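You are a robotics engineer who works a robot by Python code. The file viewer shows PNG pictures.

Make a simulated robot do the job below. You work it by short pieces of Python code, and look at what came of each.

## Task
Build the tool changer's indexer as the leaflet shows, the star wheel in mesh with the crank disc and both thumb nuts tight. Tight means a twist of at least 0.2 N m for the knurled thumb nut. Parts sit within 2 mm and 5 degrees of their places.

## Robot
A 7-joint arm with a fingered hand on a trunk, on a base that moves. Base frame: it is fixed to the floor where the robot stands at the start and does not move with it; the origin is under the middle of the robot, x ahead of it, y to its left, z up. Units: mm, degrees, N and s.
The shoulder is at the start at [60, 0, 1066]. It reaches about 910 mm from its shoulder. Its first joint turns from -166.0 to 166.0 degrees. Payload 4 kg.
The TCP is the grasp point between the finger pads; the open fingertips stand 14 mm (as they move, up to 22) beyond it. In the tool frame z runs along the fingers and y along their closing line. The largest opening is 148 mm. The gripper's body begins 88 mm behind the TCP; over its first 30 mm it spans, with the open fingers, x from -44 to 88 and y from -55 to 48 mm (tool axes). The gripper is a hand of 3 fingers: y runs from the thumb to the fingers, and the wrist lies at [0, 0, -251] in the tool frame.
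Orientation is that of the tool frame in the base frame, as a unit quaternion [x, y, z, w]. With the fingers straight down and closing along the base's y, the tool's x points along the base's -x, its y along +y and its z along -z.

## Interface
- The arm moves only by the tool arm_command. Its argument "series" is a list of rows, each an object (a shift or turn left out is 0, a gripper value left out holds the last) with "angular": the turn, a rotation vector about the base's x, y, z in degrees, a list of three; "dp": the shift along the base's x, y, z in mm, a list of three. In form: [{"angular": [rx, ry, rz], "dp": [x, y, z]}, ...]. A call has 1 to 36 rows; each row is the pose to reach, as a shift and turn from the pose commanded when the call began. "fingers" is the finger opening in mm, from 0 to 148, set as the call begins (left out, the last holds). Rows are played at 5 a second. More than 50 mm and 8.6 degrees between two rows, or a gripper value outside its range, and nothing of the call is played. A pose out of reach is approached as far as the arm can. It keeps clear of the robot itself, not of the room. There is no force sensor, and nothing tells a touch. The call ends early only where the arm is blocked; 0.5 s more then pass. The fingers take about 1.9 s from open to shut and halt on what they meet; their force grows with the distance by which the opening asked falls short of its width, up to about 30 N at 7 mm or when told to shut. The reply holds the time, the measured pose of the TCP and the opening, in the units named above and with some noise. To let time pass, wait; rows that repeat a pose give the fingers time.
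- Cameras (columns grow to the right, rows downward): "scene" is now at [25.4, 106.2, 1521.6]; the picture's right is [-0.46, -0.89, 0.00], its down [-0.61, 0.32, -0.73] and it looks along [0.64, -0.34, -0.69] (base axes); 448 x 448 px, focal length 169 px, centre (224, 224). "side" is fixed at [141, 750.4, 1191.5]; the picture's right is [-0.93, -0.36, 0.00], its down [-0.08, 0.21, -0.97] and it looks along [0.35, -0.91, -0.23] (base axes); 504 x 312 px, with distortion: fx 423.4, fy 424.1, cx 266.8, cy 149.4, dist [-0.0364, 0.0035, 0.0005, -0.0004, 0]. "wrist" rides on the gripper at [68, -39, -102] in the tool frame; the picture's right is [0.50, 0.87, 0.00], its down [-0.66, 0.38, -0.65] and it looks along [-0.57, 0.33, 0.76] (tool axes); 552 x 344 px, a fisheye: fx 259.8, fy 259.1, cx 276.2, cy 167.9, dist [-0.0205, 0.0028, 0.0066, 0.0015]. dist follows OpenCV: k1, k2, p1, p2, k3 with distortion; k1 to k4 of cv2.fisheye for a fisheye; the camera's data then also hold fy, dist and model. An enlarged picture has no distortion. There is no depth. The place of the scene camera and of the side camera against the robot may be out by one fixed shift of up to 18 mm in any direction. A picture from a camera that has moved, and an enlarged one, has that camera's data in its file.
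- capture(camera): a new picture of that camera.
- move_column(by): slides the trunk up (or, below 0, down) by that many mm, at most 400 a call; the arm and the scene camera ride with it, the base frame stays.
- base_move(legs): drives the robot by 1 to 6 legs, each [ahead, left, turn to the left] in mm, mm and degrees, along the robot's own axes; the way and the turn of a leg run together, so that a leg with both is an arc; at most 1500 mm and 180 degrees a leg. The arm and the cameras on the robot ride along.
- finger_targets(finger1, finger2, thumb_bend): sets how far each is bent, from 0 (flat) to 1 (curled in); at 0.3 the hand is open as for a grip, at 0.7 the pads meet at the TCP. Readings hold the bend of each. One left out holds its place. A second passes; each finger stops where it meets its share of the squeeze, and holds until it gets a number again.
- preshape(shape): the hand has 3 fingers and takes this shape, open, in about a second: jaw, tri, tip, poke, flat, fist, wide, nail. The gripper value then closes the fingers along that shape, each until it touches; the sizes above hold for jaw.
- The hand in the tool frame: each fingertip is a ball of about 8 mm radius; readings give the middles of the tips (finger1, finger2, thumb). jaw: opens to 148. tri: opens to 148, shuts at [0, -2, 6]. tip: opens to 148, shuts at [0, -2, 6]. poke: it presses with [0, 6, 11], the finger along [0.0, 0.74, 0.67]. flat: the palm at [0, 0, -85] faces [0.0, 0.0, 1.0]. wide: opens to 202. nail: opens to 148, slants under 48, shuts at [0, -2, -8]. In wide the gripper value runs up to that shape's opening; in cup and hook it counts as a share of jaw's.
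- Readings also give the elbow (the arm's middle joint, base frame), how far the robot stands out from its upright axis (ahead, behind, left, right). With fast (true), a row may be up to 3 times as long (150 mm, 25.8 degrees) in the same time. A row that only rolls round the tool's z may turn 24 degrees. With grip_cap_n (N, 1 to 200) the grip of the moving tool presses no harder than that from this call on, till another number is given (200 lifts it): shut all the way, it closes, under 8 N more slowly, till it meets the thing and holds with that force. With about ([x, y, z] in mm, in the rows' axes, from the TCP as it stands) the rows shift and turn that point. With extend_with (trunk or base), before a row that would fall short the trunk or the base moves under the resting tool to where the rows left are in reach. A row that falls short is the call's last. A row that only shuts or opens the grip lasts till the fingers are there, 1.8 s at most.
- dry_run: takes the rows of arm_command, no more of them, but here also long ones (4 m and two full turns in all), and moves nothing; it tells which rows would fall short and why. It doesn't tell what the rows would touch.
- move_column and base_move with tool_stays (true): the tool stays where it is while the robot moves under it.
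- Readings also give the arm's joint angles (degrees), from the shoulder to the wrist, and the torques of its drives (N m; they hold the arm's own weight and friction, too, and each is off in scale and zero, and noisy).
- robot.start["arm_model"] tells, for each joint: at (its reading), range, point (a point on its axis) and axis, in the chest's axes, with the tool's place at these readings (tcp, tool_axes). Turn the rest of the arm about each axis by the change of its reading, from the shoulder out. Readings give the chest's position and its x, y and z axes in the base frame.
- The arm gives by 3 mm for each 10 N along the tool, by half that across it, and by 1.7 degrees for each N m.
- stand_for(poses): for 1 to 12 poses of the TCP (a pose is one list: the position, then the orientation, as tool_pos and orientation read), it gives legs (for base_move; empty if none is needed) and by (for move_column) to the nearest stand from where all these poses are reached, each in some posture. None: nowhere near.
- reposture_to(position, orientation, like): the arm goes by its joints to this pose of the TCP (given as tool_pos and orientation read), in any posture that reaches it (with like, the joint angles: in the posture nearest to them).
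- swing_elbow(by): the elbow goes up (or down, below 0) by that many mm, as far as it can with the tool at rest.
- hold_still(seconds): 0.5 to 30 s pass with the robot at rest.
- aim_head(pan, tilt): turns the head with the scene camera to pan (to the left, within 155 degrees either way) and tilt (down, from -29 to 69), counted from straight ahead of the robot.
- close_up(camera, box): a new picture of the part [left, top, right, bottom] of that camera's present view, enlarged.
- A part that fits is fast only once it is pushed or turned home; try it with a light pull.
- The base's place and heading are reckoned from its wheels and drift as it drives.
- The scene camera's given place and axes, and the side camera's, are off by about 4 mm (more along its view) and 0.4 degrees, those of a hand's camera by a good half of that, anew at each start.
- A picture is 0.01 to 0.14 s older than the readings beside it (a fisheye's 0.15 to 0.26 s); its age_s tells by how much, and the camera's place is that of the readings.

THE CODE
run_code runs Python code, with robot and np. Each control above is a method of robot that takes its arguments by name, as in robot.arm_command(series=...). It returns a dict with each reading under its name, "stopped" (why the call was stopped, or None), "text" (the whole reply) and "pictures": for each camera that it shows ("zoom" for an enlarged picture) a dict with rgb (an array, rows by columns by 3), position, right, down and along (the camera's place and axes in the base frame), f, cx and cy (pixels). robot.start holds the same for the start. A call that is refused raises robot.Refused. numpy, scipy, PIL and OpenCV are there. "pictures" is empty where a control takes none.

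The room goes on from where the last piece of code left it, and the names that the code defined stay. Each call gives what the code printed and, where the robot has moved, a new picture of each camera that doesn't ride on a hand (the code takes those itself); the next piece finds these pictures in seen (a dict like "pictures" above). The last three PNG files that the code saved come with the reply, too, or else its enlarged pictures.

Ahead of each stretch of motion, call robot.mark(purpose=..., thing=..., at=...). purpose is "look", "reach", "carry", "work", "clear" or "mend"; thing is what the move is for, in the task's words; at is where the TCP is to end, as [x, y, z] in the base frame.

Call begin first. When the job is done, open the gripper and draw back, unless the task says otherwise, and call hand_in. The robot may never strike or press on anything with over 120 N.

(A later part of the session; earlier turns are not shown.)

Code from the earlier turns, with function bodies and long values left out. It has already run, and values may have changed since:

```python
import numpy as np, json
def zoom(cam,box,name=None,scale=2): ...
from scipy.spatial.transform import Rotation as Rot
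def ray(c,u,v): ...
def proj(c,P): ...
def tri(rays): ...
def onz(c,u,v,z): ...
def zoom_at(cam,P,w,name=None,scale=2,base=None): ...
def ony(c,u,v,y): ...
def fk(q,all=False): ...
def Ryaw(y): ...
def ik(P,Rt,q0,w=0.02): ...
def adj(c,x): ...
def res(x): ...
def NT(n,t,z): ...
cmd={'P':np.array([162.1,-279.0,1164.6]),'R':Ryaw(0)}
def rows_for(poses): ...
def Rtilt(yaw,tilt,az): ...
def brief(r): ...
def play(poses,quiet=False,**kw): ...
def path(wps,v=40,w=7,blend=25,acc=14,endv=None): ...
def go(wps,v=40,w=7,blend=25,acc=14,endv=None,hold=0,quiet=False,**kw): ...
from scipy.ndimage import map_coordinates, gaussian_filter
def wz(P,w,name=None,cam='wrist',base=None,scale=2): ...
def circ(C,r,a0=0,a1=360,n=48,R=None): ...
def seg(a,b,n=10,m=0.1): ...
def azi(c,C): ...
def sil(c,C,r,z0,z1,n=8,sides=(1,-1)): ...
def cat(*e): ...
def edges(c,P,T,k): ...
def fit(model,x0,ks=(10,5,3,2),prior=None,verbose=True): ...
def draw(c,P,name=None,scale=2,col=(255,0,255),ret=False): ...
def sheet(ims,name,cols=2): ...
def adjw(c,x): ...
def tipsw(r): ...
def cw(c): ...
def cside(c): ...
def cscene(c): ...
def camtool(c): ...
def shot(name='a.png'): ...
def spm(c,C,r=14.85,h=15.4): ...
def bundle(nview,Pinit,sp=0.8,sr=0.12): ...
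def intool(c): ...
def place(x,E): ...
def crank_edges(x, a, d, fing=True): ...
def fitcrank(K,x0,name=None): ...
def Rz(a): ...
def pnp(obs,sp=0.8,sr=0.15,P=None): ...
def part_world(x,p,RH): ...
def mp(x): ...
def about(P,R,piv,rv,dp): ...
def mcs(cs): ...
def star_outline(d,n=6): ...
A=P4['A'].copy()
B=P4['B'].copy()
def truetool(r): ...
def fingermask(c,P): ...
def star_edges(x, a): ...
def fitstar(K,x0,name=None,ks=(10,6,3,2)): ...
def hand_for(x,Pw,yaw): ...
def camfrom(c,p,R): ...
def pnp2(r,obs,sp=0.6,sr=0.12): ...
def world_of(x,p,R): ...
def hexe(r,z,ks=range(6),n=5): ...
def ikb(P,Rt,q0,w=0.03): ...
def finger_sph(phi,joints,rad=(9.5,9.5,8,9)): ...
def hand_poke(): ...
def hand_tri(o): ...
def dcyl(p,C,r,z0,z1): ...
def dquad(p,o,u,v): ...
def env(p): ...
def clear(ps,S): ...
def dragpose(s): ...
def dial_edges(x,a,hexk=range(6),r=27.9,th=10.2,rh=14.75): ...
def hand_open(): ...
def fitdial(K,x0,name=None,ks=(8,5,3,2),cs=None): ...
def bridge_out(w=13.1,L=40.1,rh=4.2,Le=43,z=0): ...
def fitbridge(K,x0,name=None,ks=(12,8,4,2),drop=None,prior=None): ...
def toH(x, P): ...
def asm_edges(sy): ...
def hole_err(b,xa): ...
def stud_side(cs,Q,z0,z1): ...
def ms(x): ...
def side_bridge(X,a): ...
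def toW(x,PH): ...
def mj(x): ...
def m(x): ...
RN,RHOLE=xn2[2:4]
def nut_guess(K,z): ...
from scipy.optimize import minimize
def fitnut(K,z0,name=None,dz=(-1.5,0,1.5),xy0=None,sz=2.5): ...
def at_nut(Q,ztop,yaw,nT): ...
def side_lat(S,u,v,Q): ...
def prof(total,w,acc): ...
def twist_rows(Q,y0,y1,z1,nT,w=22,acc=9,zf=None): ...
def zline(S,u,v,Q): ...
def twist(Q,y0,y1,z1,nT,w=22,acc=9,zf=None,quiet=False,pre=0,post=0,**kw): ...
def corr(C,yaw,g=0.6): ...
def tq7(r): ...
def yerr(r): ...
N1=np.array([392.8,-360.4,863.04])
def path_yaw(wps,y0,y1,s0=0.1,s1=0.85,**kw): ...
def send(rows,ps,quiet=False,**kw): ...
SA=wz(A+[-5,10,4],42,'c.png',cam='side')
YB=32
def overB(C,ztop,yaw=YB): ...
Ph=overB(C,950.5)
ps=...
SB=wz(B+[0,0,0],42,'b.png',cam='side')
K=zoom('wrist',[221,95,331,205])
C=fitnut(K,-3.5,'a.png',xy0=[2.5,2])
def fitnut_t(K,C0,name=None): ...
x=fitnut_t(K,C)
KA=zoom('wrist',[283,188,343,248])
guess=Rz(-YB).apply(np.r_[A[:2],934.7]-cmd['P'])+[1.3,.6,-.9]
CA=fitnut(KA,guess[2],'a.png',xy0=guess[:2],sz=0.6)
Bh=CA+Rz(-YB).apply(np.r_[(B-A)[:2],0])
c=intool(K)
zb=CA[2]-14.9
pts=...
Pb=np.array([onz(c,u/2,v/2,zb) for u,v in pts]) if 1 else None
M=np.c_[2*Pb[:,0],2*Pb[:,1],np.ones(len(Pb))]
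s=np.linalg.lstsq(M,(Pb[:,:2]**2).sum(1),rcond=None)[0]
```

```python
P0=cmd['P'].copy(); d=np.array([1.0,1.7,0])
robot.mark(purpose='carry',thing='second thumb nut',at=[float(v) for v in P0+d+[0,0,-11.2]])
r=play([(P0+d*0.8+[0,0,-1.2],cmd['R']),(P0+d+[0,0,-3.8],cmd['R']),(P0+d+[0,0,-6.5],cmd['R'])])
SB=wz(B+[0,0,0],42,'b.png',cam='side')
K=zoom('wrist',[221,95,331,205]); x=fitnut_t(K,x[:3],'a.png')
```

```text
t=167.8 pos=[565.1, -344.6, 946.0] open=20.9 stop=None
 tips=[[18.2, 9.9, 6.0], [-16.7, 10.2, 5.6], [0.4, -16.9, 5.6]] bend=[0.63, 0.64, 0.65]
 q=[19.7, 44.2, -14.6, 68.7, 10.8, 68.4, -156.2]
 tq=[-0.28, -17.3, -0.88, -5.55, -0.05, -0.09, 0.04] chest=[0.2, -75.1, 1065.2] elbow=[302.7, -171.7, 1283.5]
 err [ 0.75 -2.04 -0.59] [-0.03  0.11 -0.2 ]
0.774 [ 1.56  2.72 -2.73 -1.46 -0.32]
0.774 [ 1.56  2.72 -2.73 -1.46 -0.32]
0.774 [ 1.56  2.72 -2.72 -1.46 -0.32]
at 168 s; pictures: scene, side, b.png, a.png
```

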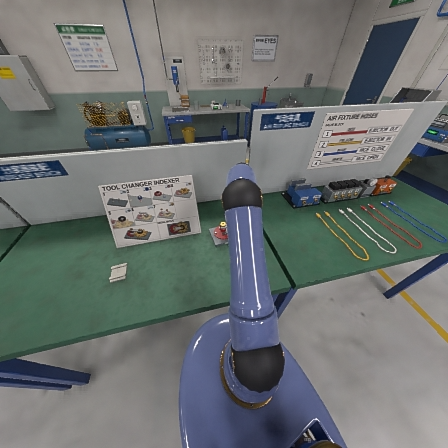

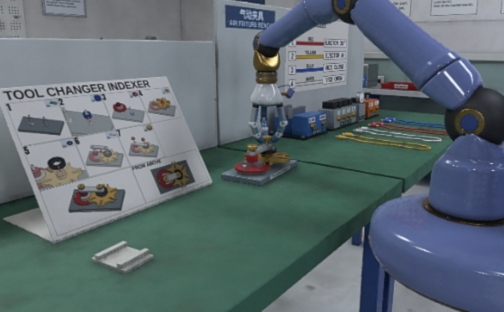

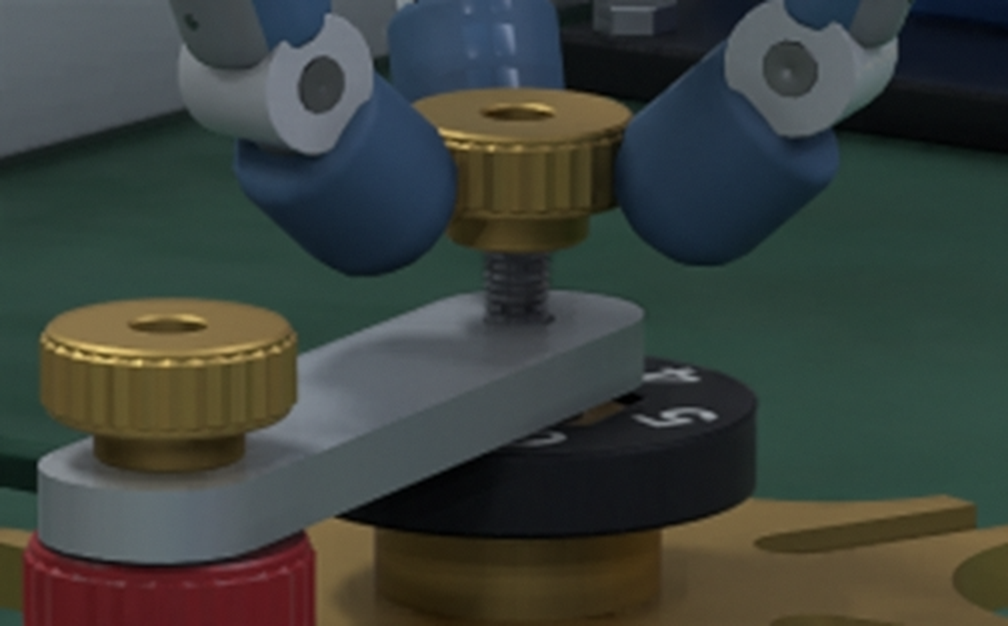

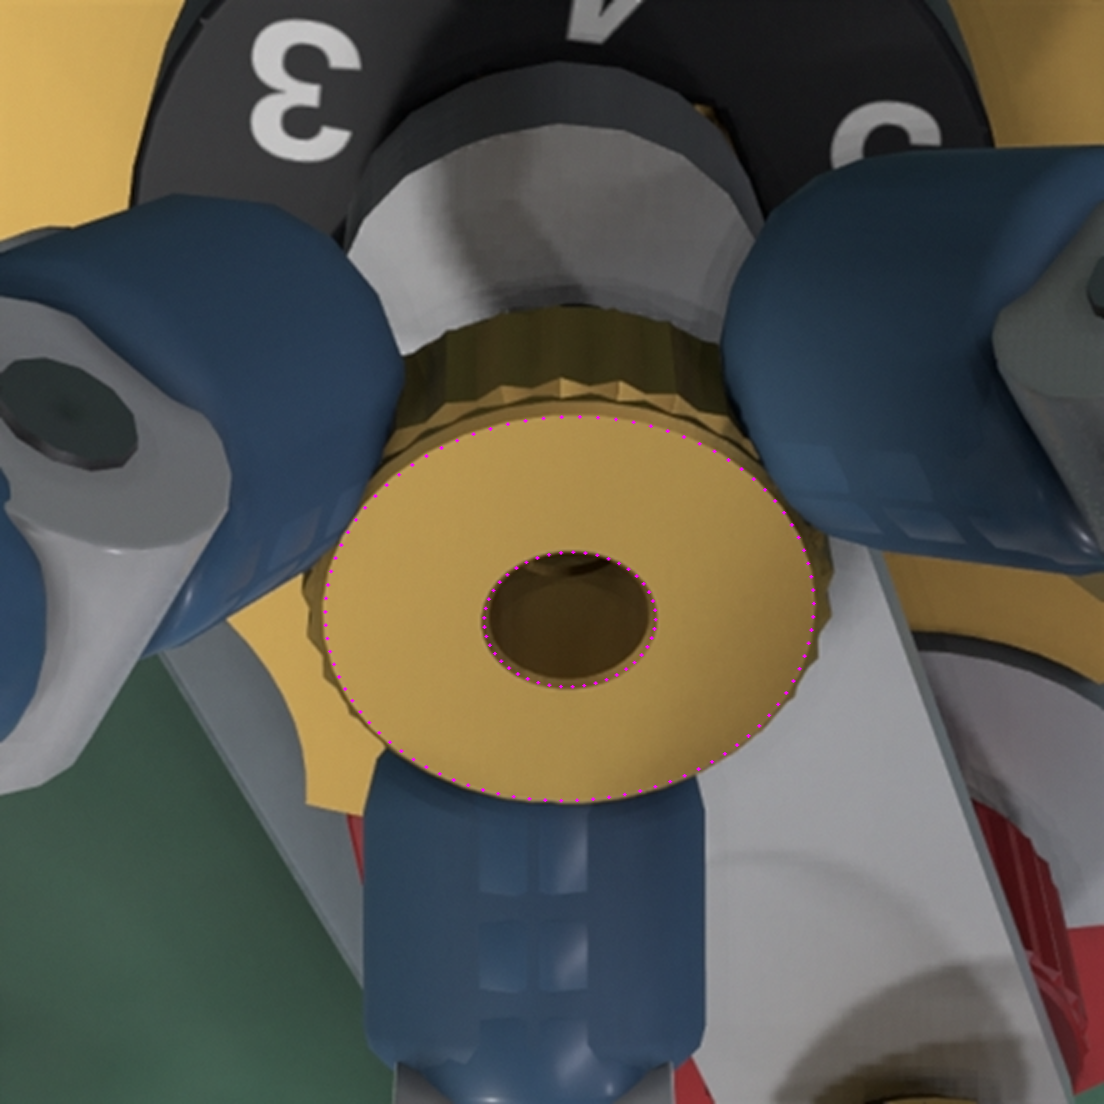

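```python
P0=cmd['P'].copy()
robot.mark(purpose='carry',thing='second thumb nut',at=[float(v) for v in P0+[0.1,0.1,-4.7]])
r=play([(P0+[0.05,0.05,-1.6],cmd['R']),(P0+[0.1,0.1,-3.4],cmd['R']),(P0+[0.1,0.1,-4.7],cmd['R'])])
SB=wz(B+[0,0,0],42,'b.png',cam='side')
K=zoom('wrist',[221,95,331,205]); x=fitnut_t(K,x[:3],'a.png')
```

```text
t=168.6 pos=[563.3, -343.0, 941.2] open=20.6 stop=None
 tips=[[16.9, 9.6, 5.4], [-16.6, 8.5, 6.2], [0.4, -16.9, 5.6]] bend=[0.64, 0.64, 0.65]
 q=[19.7, 44.3, -14.5, 69.2, 10.8, 67.9, -156.2]
 tq=[-0.17, -16.77, -0.82, -5.89, -0.12, 0.08, 0.05] chest=[0.3, -75.1, 1065.1] elbow=[304.5, -172.8, 1282.2]
 err [-1.15 -0.54 -0.69] [ 0.08  0.14 -0.2 ]
0.774 [ 1.67  2.57 -2.71 -1.43 -0.35]
0.774 [ 1.66  2.56 -2.69 -1.42 -0.33]
0.774 [ 1.67  2.57 -2.7  -1.43 -0.34]
at 169 s; pictures: scene, side, b.png, a.png
```

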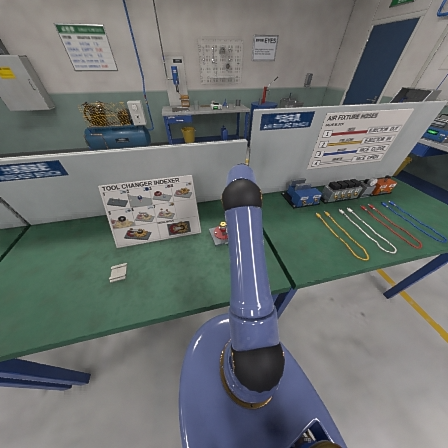

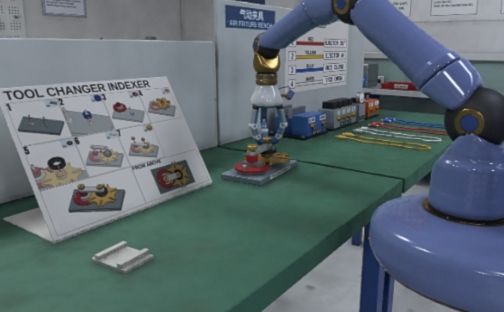

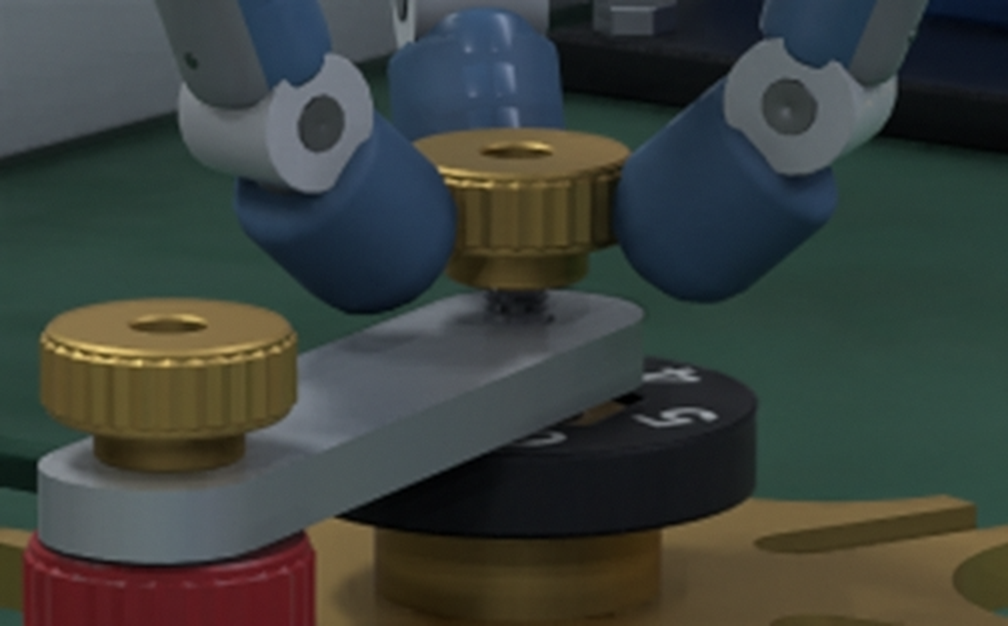

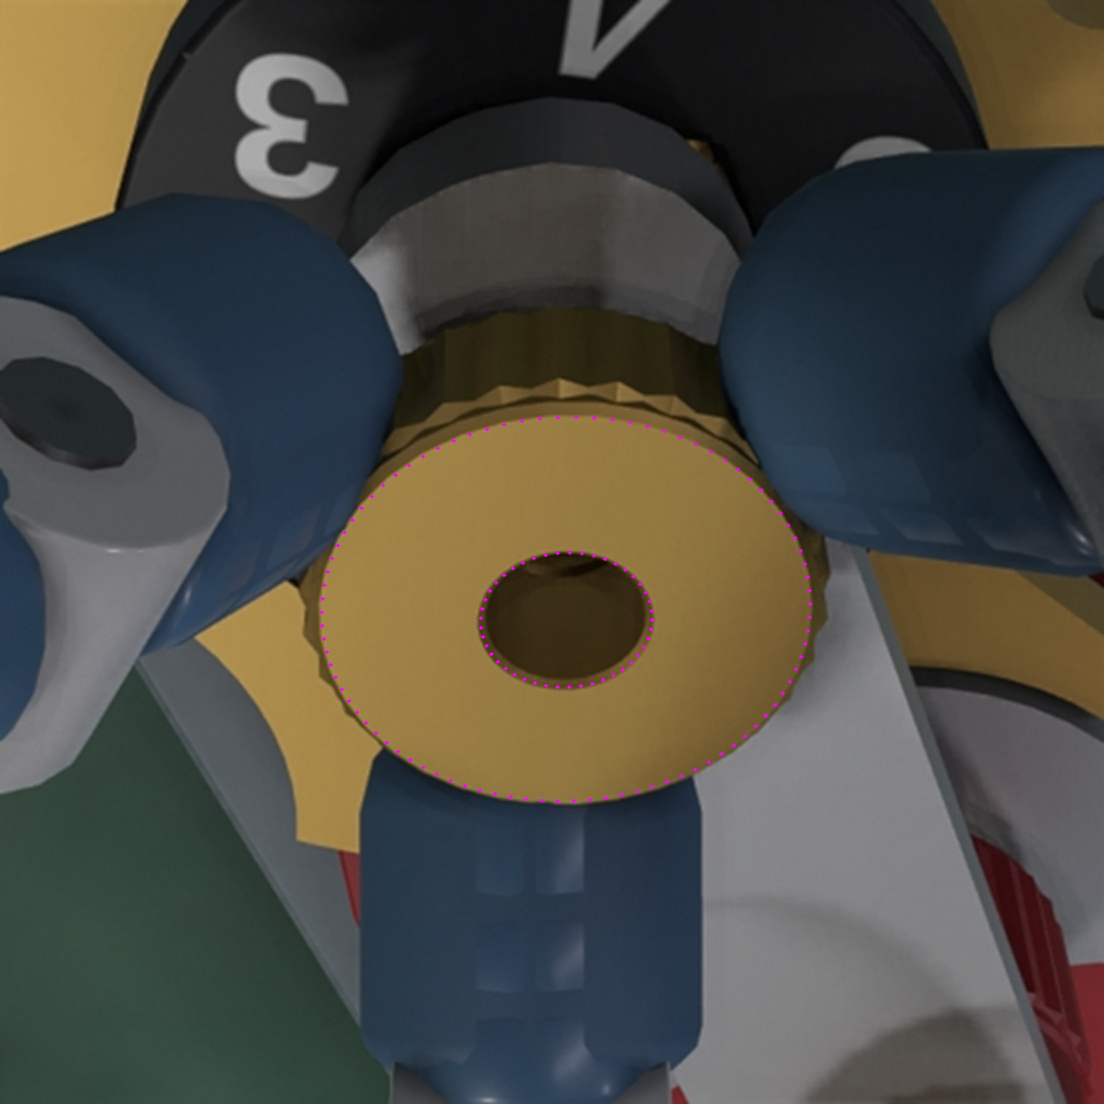

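```python
nB=np.array([0.15,2.0,-2.7]); QB=cmd['P'][:2]+Rz(YB).apply(nB)[:2]; print('axis',QB,B)
z0=cmd['P'][2]; zf=lambda f:(0.9*min(f/0.2,1)+1.2*f)/2.1
rows,ps=twist_rows(QB,YB,-305,z0-2.1,nB,w=20,acc=8,zf=zf)
print(robot.dry_run(series=rows)['text'],clear(ps,hand_tri(42)))
robot.mark(purpose='work',thing='second thumb nut',at=[float(v) for v in ps[-1][0]])
r=twist(QB,YB,-305,z0-2.1,nB,w=20,acc=8,zf=zf)
SB1=wz(B+[0,0,0],42,'b.png',cam='side')
K=zoom('wrist',[221,95,331,205]); x=fitnut_t(K,x[:3],'a.png')
```

```text
axis [ 563.52 -340.68] [ 563.85 -341.99  931.09]
every row is in reach
fingertips at the last pose, as now bent (base frame): [[547.0, -350.0, 934.0], [568.0, -323.0, 934.0], [579.0, -352.0, 934.0]] {'A': (30.3, 12), 'disc': (38.3, 12), 'B': (12.1, 7), 'star': (35.5, 19), 'plate': (58.8, 18), 'leaflet': (126.2, 11), 'wall': (182.3, 14)}
t=173.0 pos=[565.3, -342.3, 938.6] open=21.1 stop=None
 tips=[[17.5, 9.4, 6.2], [-15.6, 8.7, 5.1], [0.4, -16.9, 5.6]] bend=[0.63, 0.64, 0.65]
 q=[-5.2, 64.9, -73.9, 68.8, 60.7, 85.6, 156.2]
 tq=[-0.93, -15.93, -4.78, -2.86, 0.16, 0.18, 0.05] chest=[0.1, -75.1, 1065.3] elbow=[373.7, -81.7, 1200.8]
 err [ 0.23 -0.35 -1.19] [ 0.15  0.21 -0.08]
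0.794 [ 1.16  2.25 -2.23  0.12  0.13]
0.794 [ 1.16  2.25 -2.23  0.12  0.13]
0.794 [ 1.16  2.25 -2.23  0.12  0.13]
at 173 s; pictures: scene, side, b.png, a.png
```

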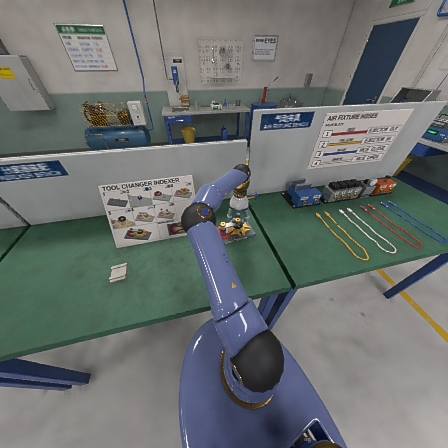

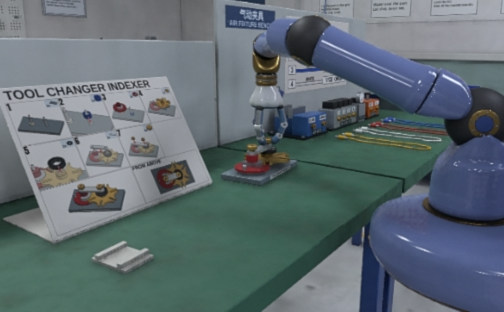

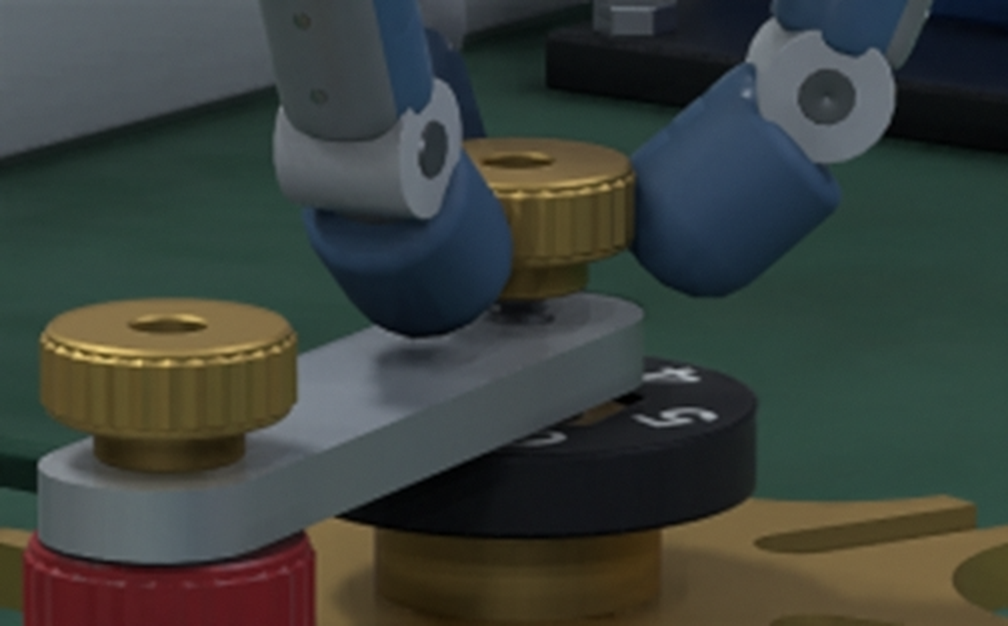

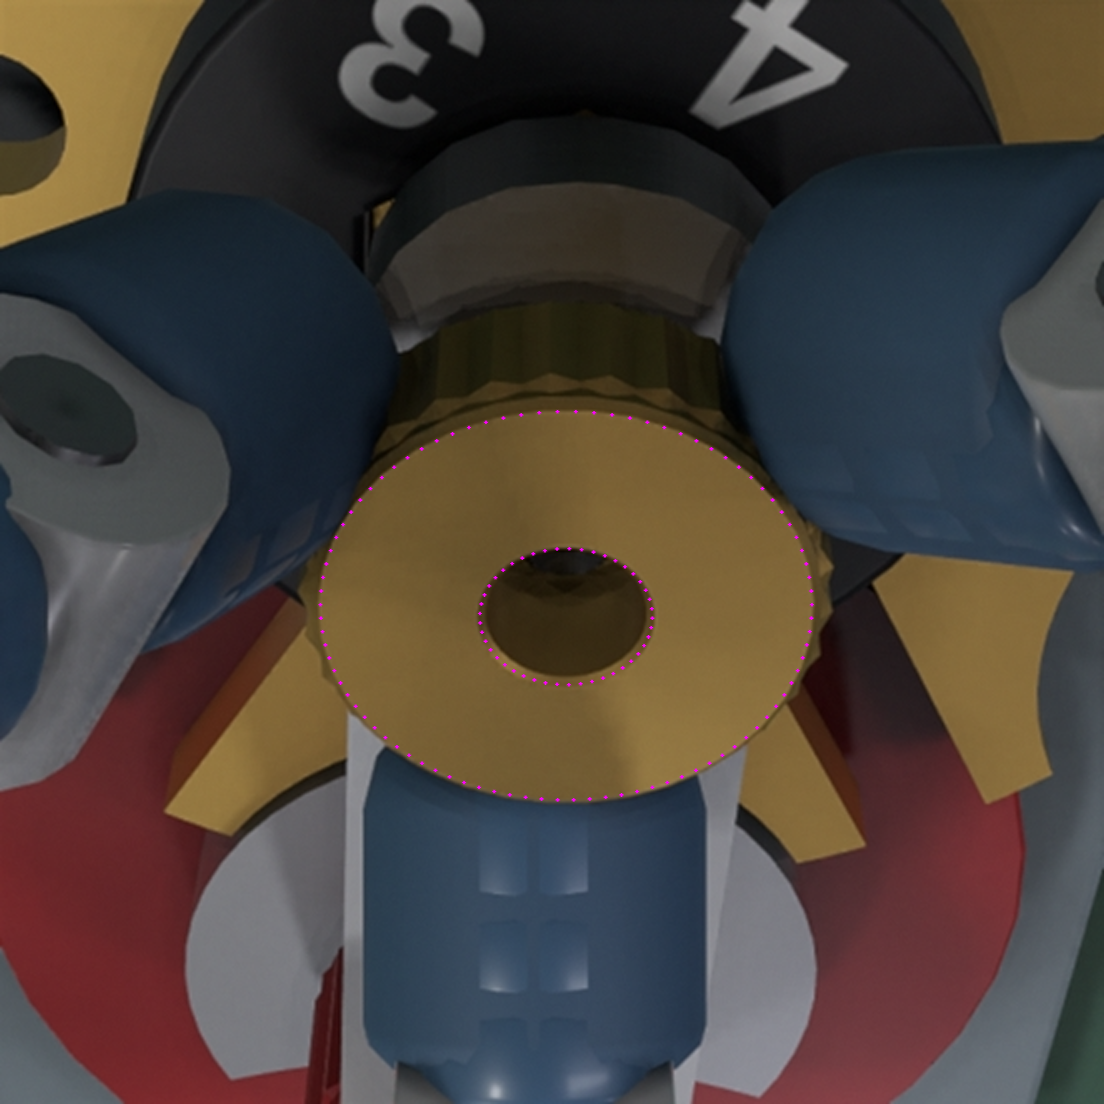

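```python
QB=np.array([563.5,-341.0]); nB=np.array([0.2,-0.8,0])
robot.mark(purpose='work',thing='second thumb nut',at=[float(v) for v in np.r_[QB,938.5]])
r=twist(QB,-305,YB,939.7,nB,w=23,acc=11,pre=1,fingers=40,quiet=True)
S1=wz(B+[0,0,0],42,'a.png',cam='side'); K=zoom('wrist',[221,95,331,205]); C=fitnut(K,-1.8,None,xy0=[1.8,-.3])
assert np.linalg.norm(C[:2]-[1.7,-0.3])<2.2
r=twist(QB,YB,-288,938.6,nB,w=23,acc=11,pre=1,fingers=0,grip_cap_n=9,quiet=True); print(r['opening'],tq7(r))
r=twist(QB,-288,YB,939.4,nB,w=23,acc=11,pre=1,fingers=40,quiet=True)
S2=wz(B+[0,0,0],42,'b.png',cam='side'); K=zoom('wrist',[221,95,331,205]); C2=fitnut(K,-2.6,None,xy0=[1.8,-.3])
assert np.linalg.norm(C2[:2]-[1.7,-0.3])<2.2
r=twist(QB,YB,-288,938.4,nB,w=23,acc=11,pre=1,fingers=0,grip_cap_n=9,quiet=True); print(r['opening'],tq7(r))
r=twist(QB,-288,YB,939.1,nB,w=23,acc=11,pre=1,fingers=40)
S3=wz(B+[0,0,0],42,'c.png',cam='side'); K=zoom('wrist',[221,95,331,205]); C3=fitnut(K,-3.4,None,xy0=[1.8,-.3])
```

```text
nut top in hand [ 0.8  -1.2  -2.17] score 0.88
21.5 0.09
nut top in hand [ 1.38 -0.27 -1.66] score 0.84
21.7 0.01
t=196.1 pos=[563.9, -340.0, 939.3] open=39.6 stop=None
 tips=[[25.3, 14.0, 5.6], [-23.6, 13.7, 6.6], [0.4, -28.2, 5.8]] bend=[0.59, 0.6, 0.6]
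 q=[18.8, 44.2, -15.6, 70.0, 11.5, 67.3, -156.4]
 tq=[-0.57, -17.27, -1.13, -5.52, -0.01, -0.1, 0.05] chest=[0.8, -74.7, 1065.0] elbow=[302.5, -169.0, 1281.2]
 err [0.99 0.43 0.2 ] [-0.06  0.22 -0.2 ]
nut top in hand [ 1.31 -0.38 -3.69] score 0.86
at 196 s; pictures: scene, side, a.png, b.png, c.png
```

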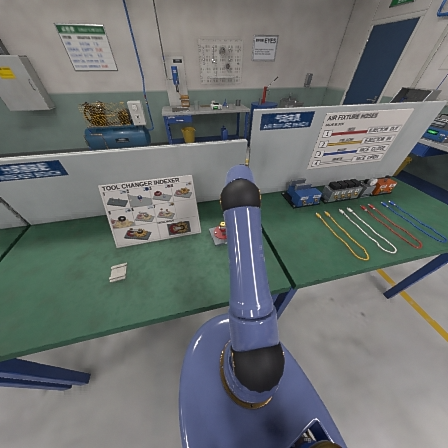

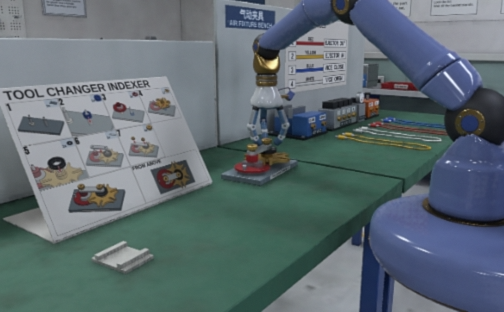

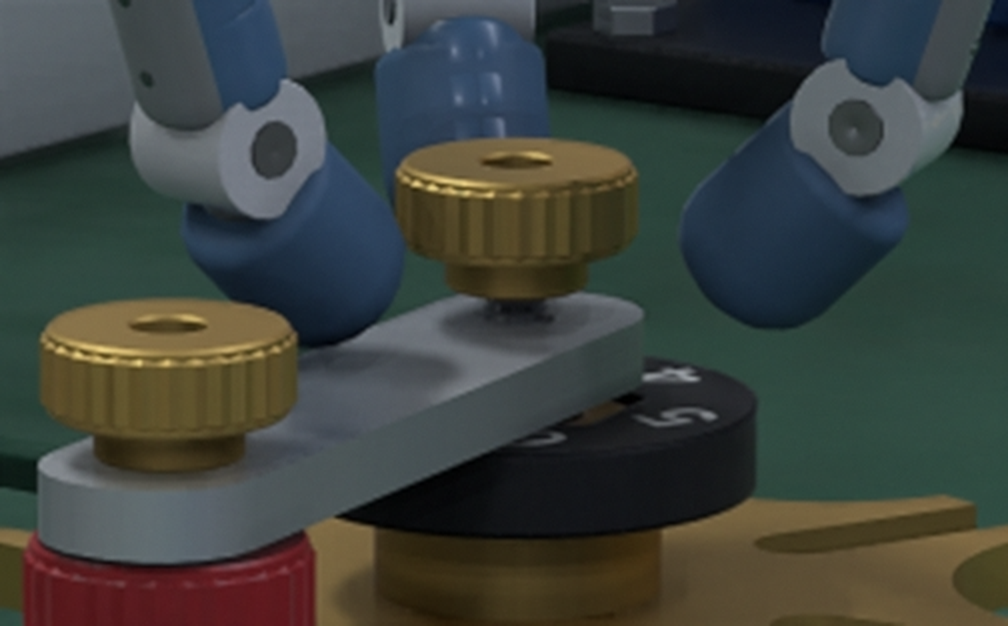

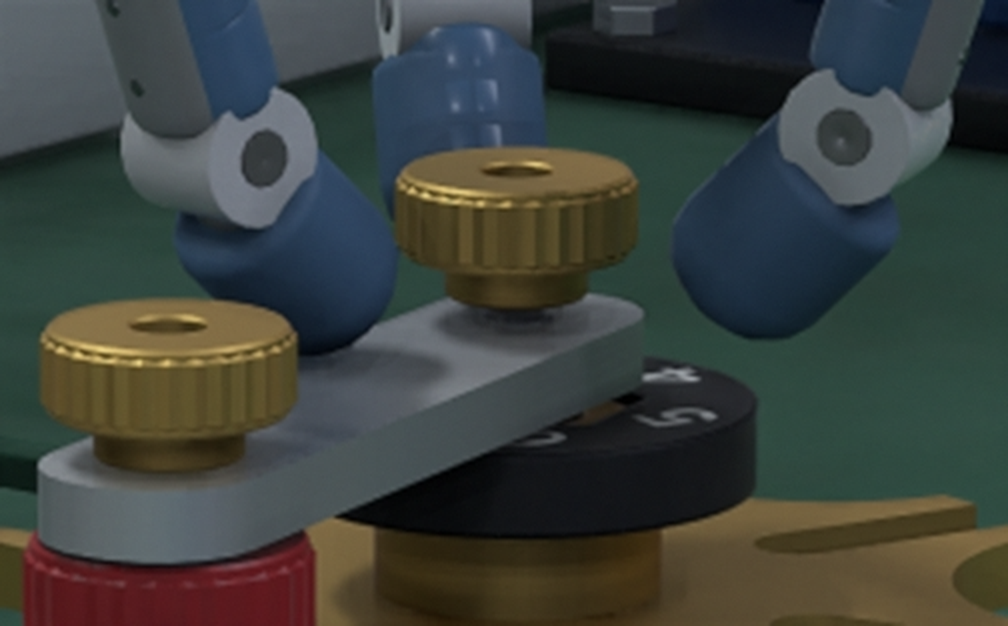

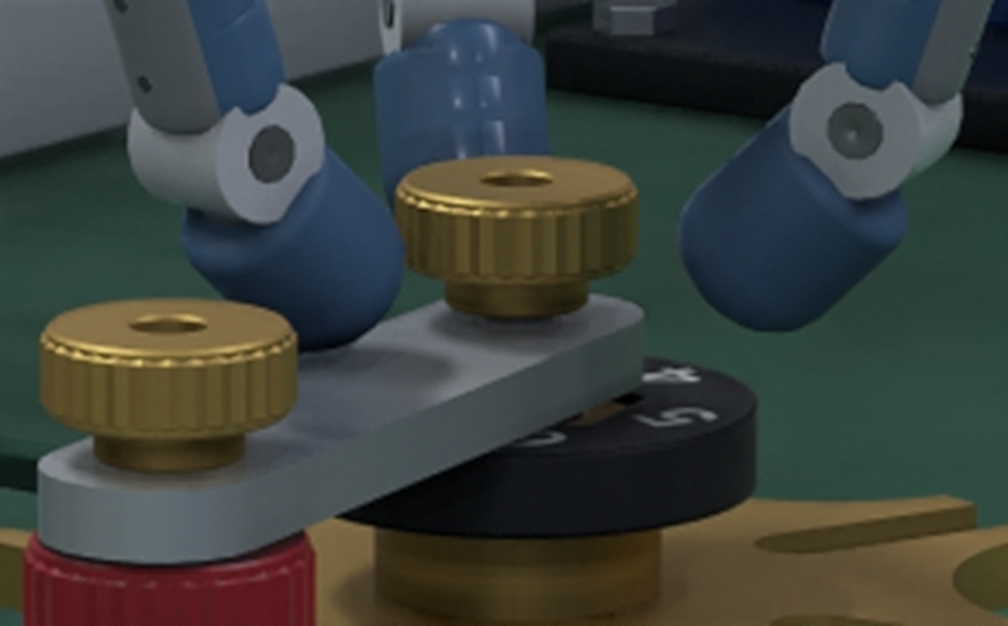

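```python
zA=side_lat(S3,169,323,A)[1]; zB=side_lat(S3,517,178,B)[1]; print(zA,zB,side_lat(SA,507,200,A)[1],(zB-zA)/1.25*360)
robot.mark(purpose='work',thing='second thumb nut',at=[float(v) for v in np.r_[QB,938.2]])
r=twist(QB,YB,-278,938.2,nB,w=23,acc=11,pre=1,fingers=0,grip_cap_n=9,quiet=True); print(r['opening'],tq7(r),r['fingertips'])
K=zoom('wrist',[221,95,331,205],'a.png')
if tq7(r)<0.16:
    r=twist(QB,-278,YB,938.4,nB,w=23,acc=11,pre=1,fingers=40)
    K=zoom('wrist',[221,95,331,205]); C4=fitnut(K,-4,None,xy0=[1.8,-.3])
S4=wz(B+[0,0,0],42,'c.png',cam='side')
```

```text
935.2856247363128 936.8828649370255 935.1288489935835 460.00517780525473
22.3 0.02 [[16.6, 10.6, 6.2], [-16.0, 8.9, 4.9], [-0.4, -18.5, 6.0]]
t=205.6 pos=[565.2, -340.8, 939.3] open=41.4 stop=None
 tips=[[24.4, 14.9, 5.6], [-23.7, 13.4, 5.8], [0.0, -27.7, 6.0]] bend=[0.59, 0.59, 0.58]
 q=[18.6, 44.3, -16.0, 69.9, 11.8, 67.4, -157.0]
 tq=[-0.07, -16.37, -0.8, -5.86, -0.15, 0.08, 0.06] chest=[0.3, -74.4, 1064.0] elbow=[305.1, -169.5, 1282.5]
 err [ 2.29 -0.37  0.9 ] [-0.06  0.22  0.27]
nut top in hand [ 0.65 -0.83 -3.74] score 0.81
at 206 s; pictures: scene, side, a.png, c.png
```

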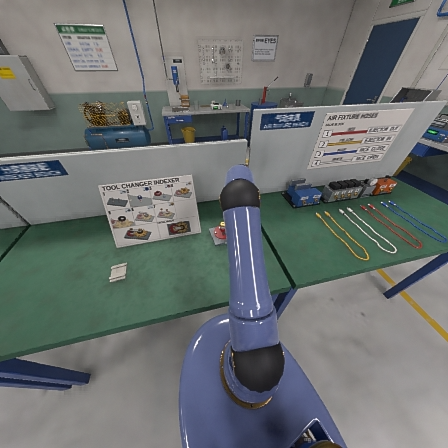

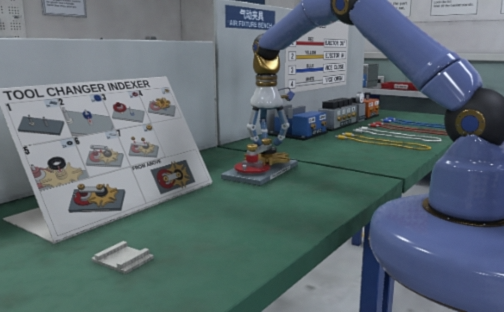

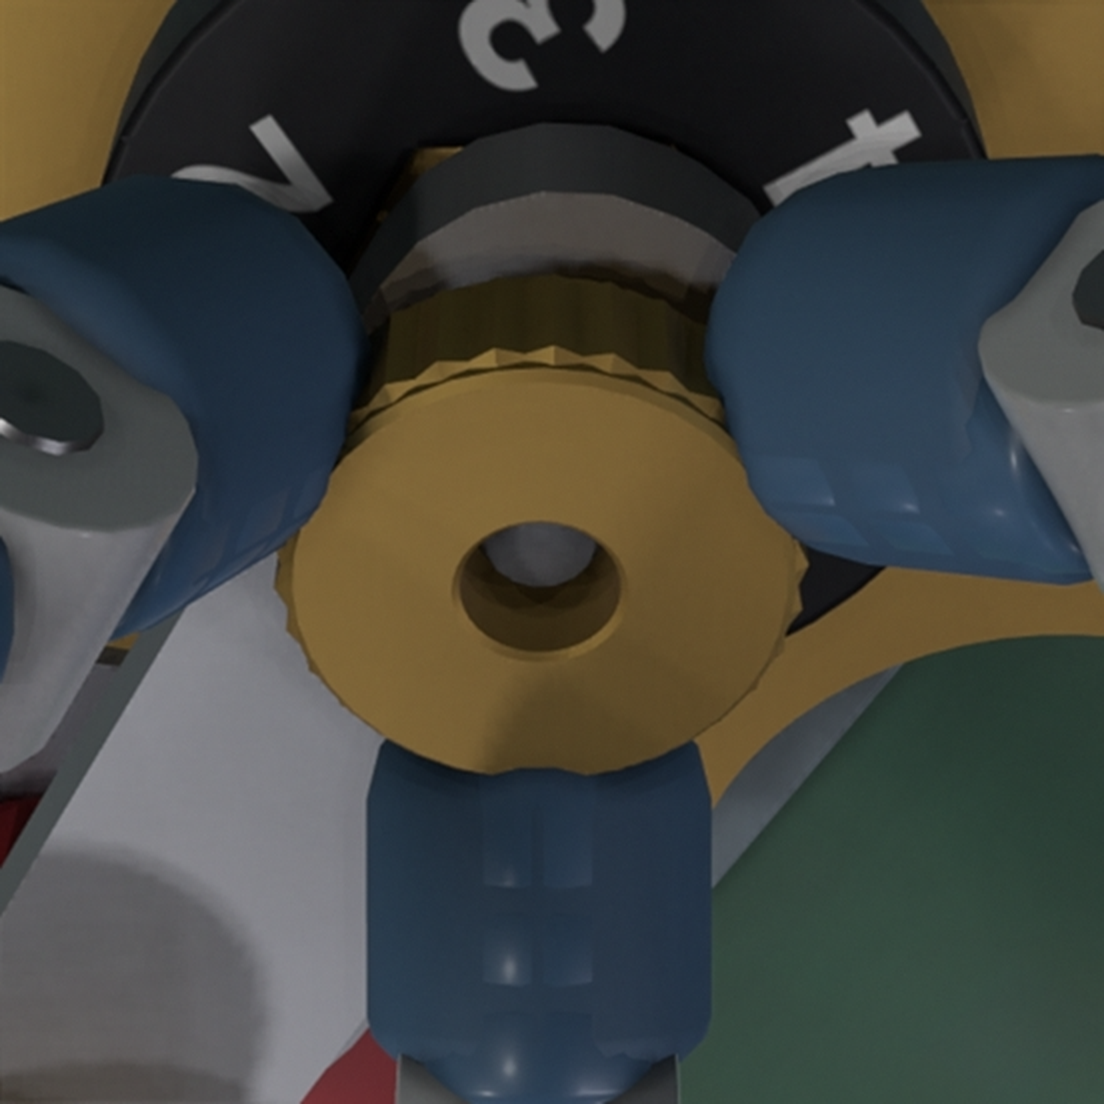

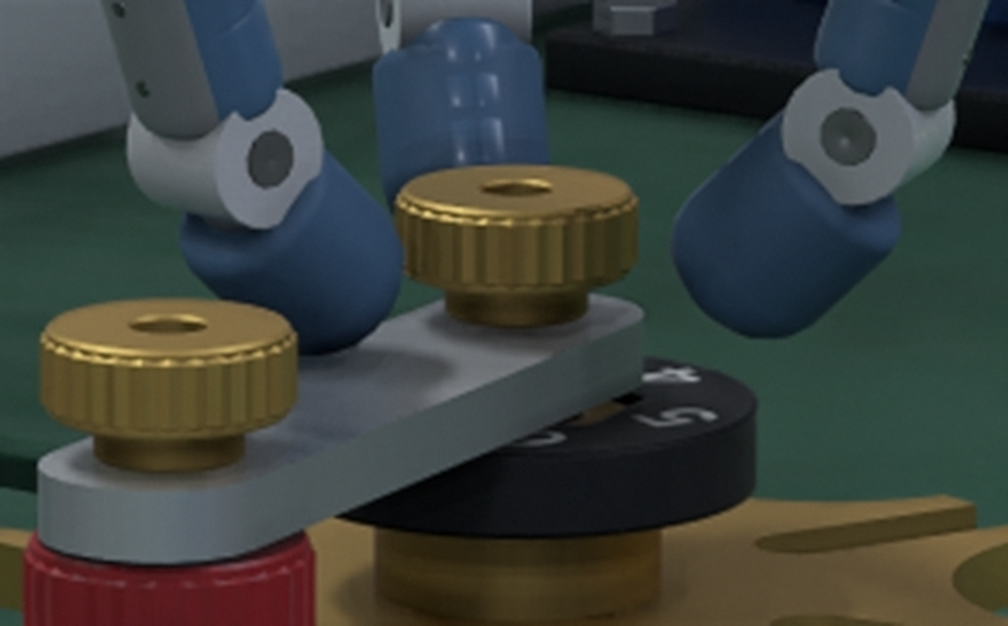

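```python
robot.mark(purpose='work',thing='second thumb nut',at=[float(v) for v in np.r_[QB,938.0]])
y=YB-125
r=twist(QB,YB,y,938.1,nB,w=22,acc=10,pre=1,fingers=0,grip_cap_n=17,quiet=True)
print(y,r['clock'],r['opening'],tq7(r),round(yerr(r),2),r['fingertips'])
while tq7(r)<0.17 and y>-280:
    r=twist(QB,y,y-28,max(cmd['P'][2]-0.08,937.9),nB,w=14,acc=28,quiet=True); y-=28
    print(y,r['clock'],r['opening'],tq7(r),round(yerr(r),2),r['fingertips'])
print(brief(r))
S5=wz(B+[0,0,0],42,'b.png',cam='side')
K=zoom('wrist',[221,95,331,205],'a.png')
```

```text
-93 208.4 21.7 0.05 -0.24 [[15.3, 9.1, 5.6], [-15.9, 8.7, 4.7], [0.0, -18.2, 5.7]]
-121 209.3 21.7 0.09 -0.18 [[14.3, 9.5, 6.3], [-15.5, 10.4, 4.9], [0.0, -18.2, 5.7]]
-149 210.2 21.7 0.06 -0.51 [[15.7, 8.9, 6.2], [-15.1, 10.6, 5.9], [-0.7, -18.8, 4.8]]
-177 211.0 21.6 0.18 -0.02 [[15.9, 7.9, 5.5], [-14.7, 11.5, 4.9], [-0.7, -18.8, 4.8]]
t=211.0 pos=[563.6, -342.1, 937.5] open=21.6 stop=None
 tips=[[15.9, 7.9, 5.5], [-14.7, 11.5, 4.9], [-0.7, -18.8, 4.8]] bend=[0.65, 0.65, 0.64]
 q=[-0.9, 55.7, -56.8, 70.0, 45.4, 76.5, 33.9]
 tq=[-1.16, -17.39, -4.39, -4.08, 0.05, 0.65, 0.18] chest=[2.0, -75.9, 1066.3] elbow=[352.7, -97.2, 1239.9]
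at 211 s; pictures: scene, side, b.png, a.png
```

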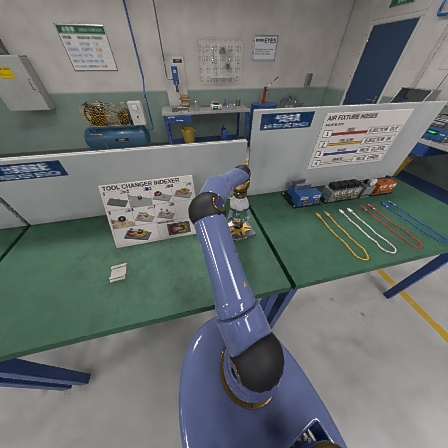

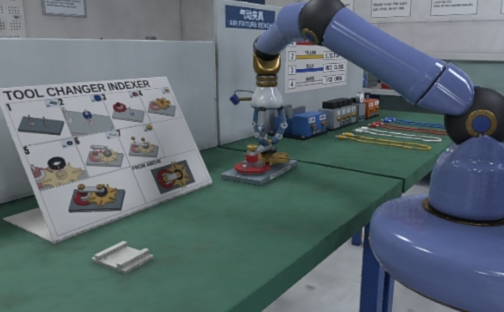

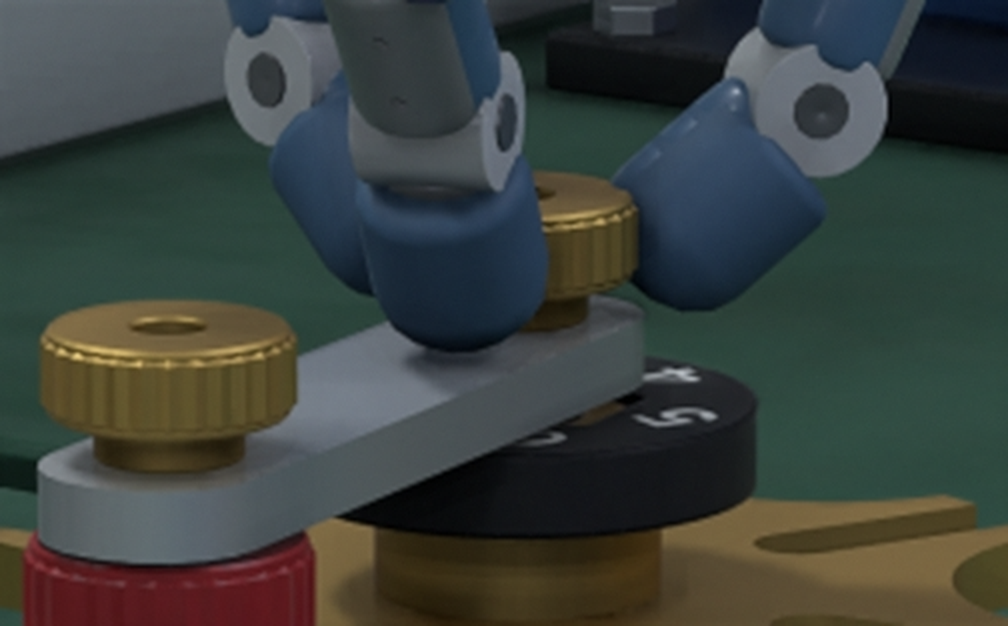

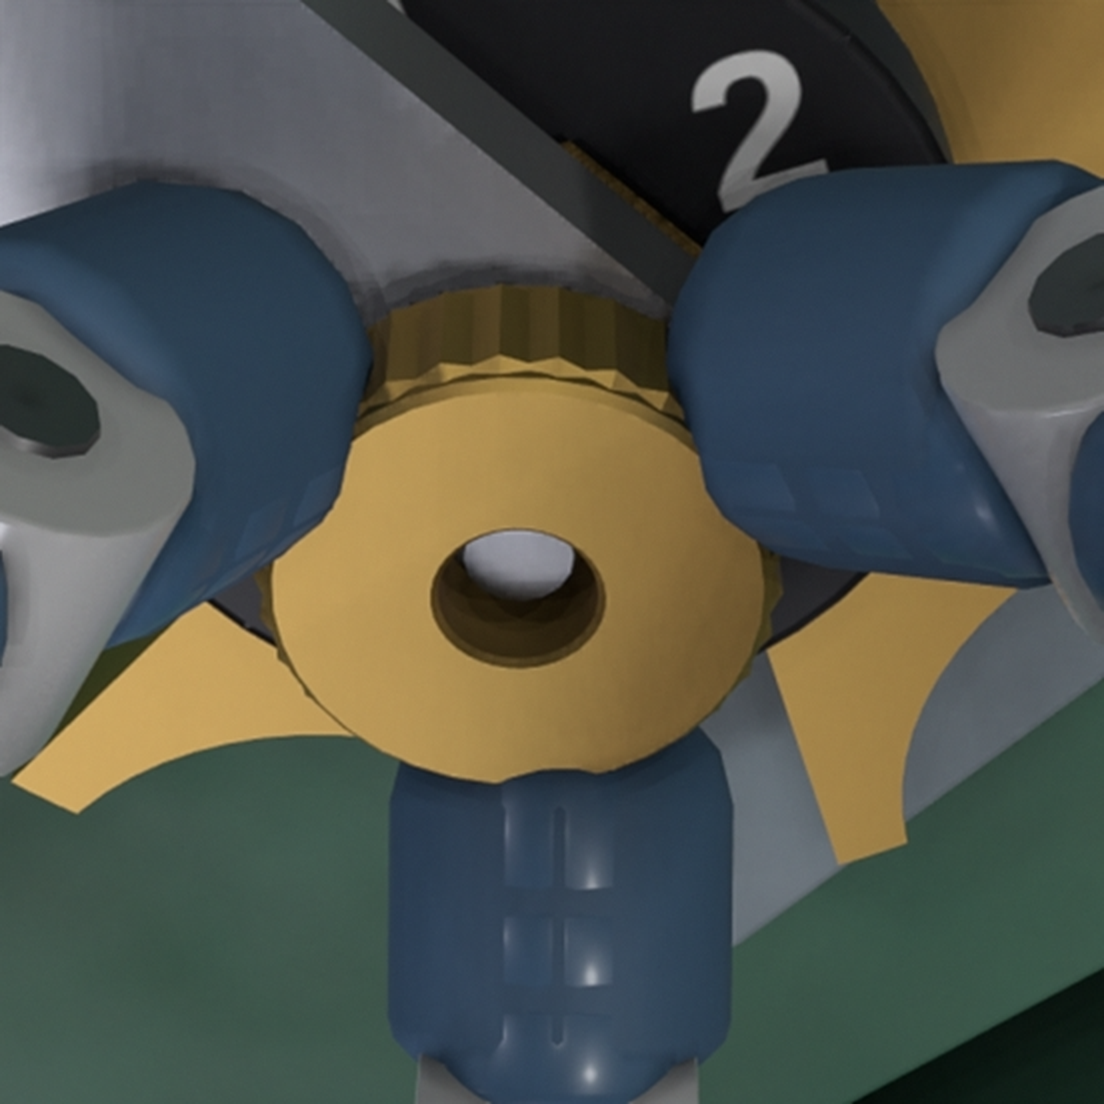

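```python
robot.mark(purpose='work',thing='second thumb nut',at=[float(v) for v in cmd['P']])
r=twist(QB,y,y-26,938.2,nB,w=9,acc=16,grip_cap_n=20); y-=26
print(y,tq7(r),yerr(r))
S6=wz(B+[0,0,0],42,'b.png',cam='side')
K=zoom('wrist',[221,95,331,205],'a.png')
```

```text
t=212.2 pos=[562.8, -340.8, 938.5] open=21.6 stop=None
 tips=[[16.5, 5.7, 6.6], [-14.6, 10.2, 4.9], [0.2, -18.0, 4.5]] bend=[0.65, 0.65, 0.64]
 q=[-2.4, 57.8, -61.2, 70.1, 49.2, 78.4, 57.9]
 tq=[-0.91, -17.26, -5.17, -4.77, 0.32, -0.08, 0.26] chest=[1.8, -75.7, 1066.1] elbow=[355.5, -93.7, 1231.5]
 err [-0.57  1.01  0.3 ] [0.   0.   0.16]
-203 0.26 0.15535786079541183
at 212 s; pictures: scene, side, b.png, a.png
```

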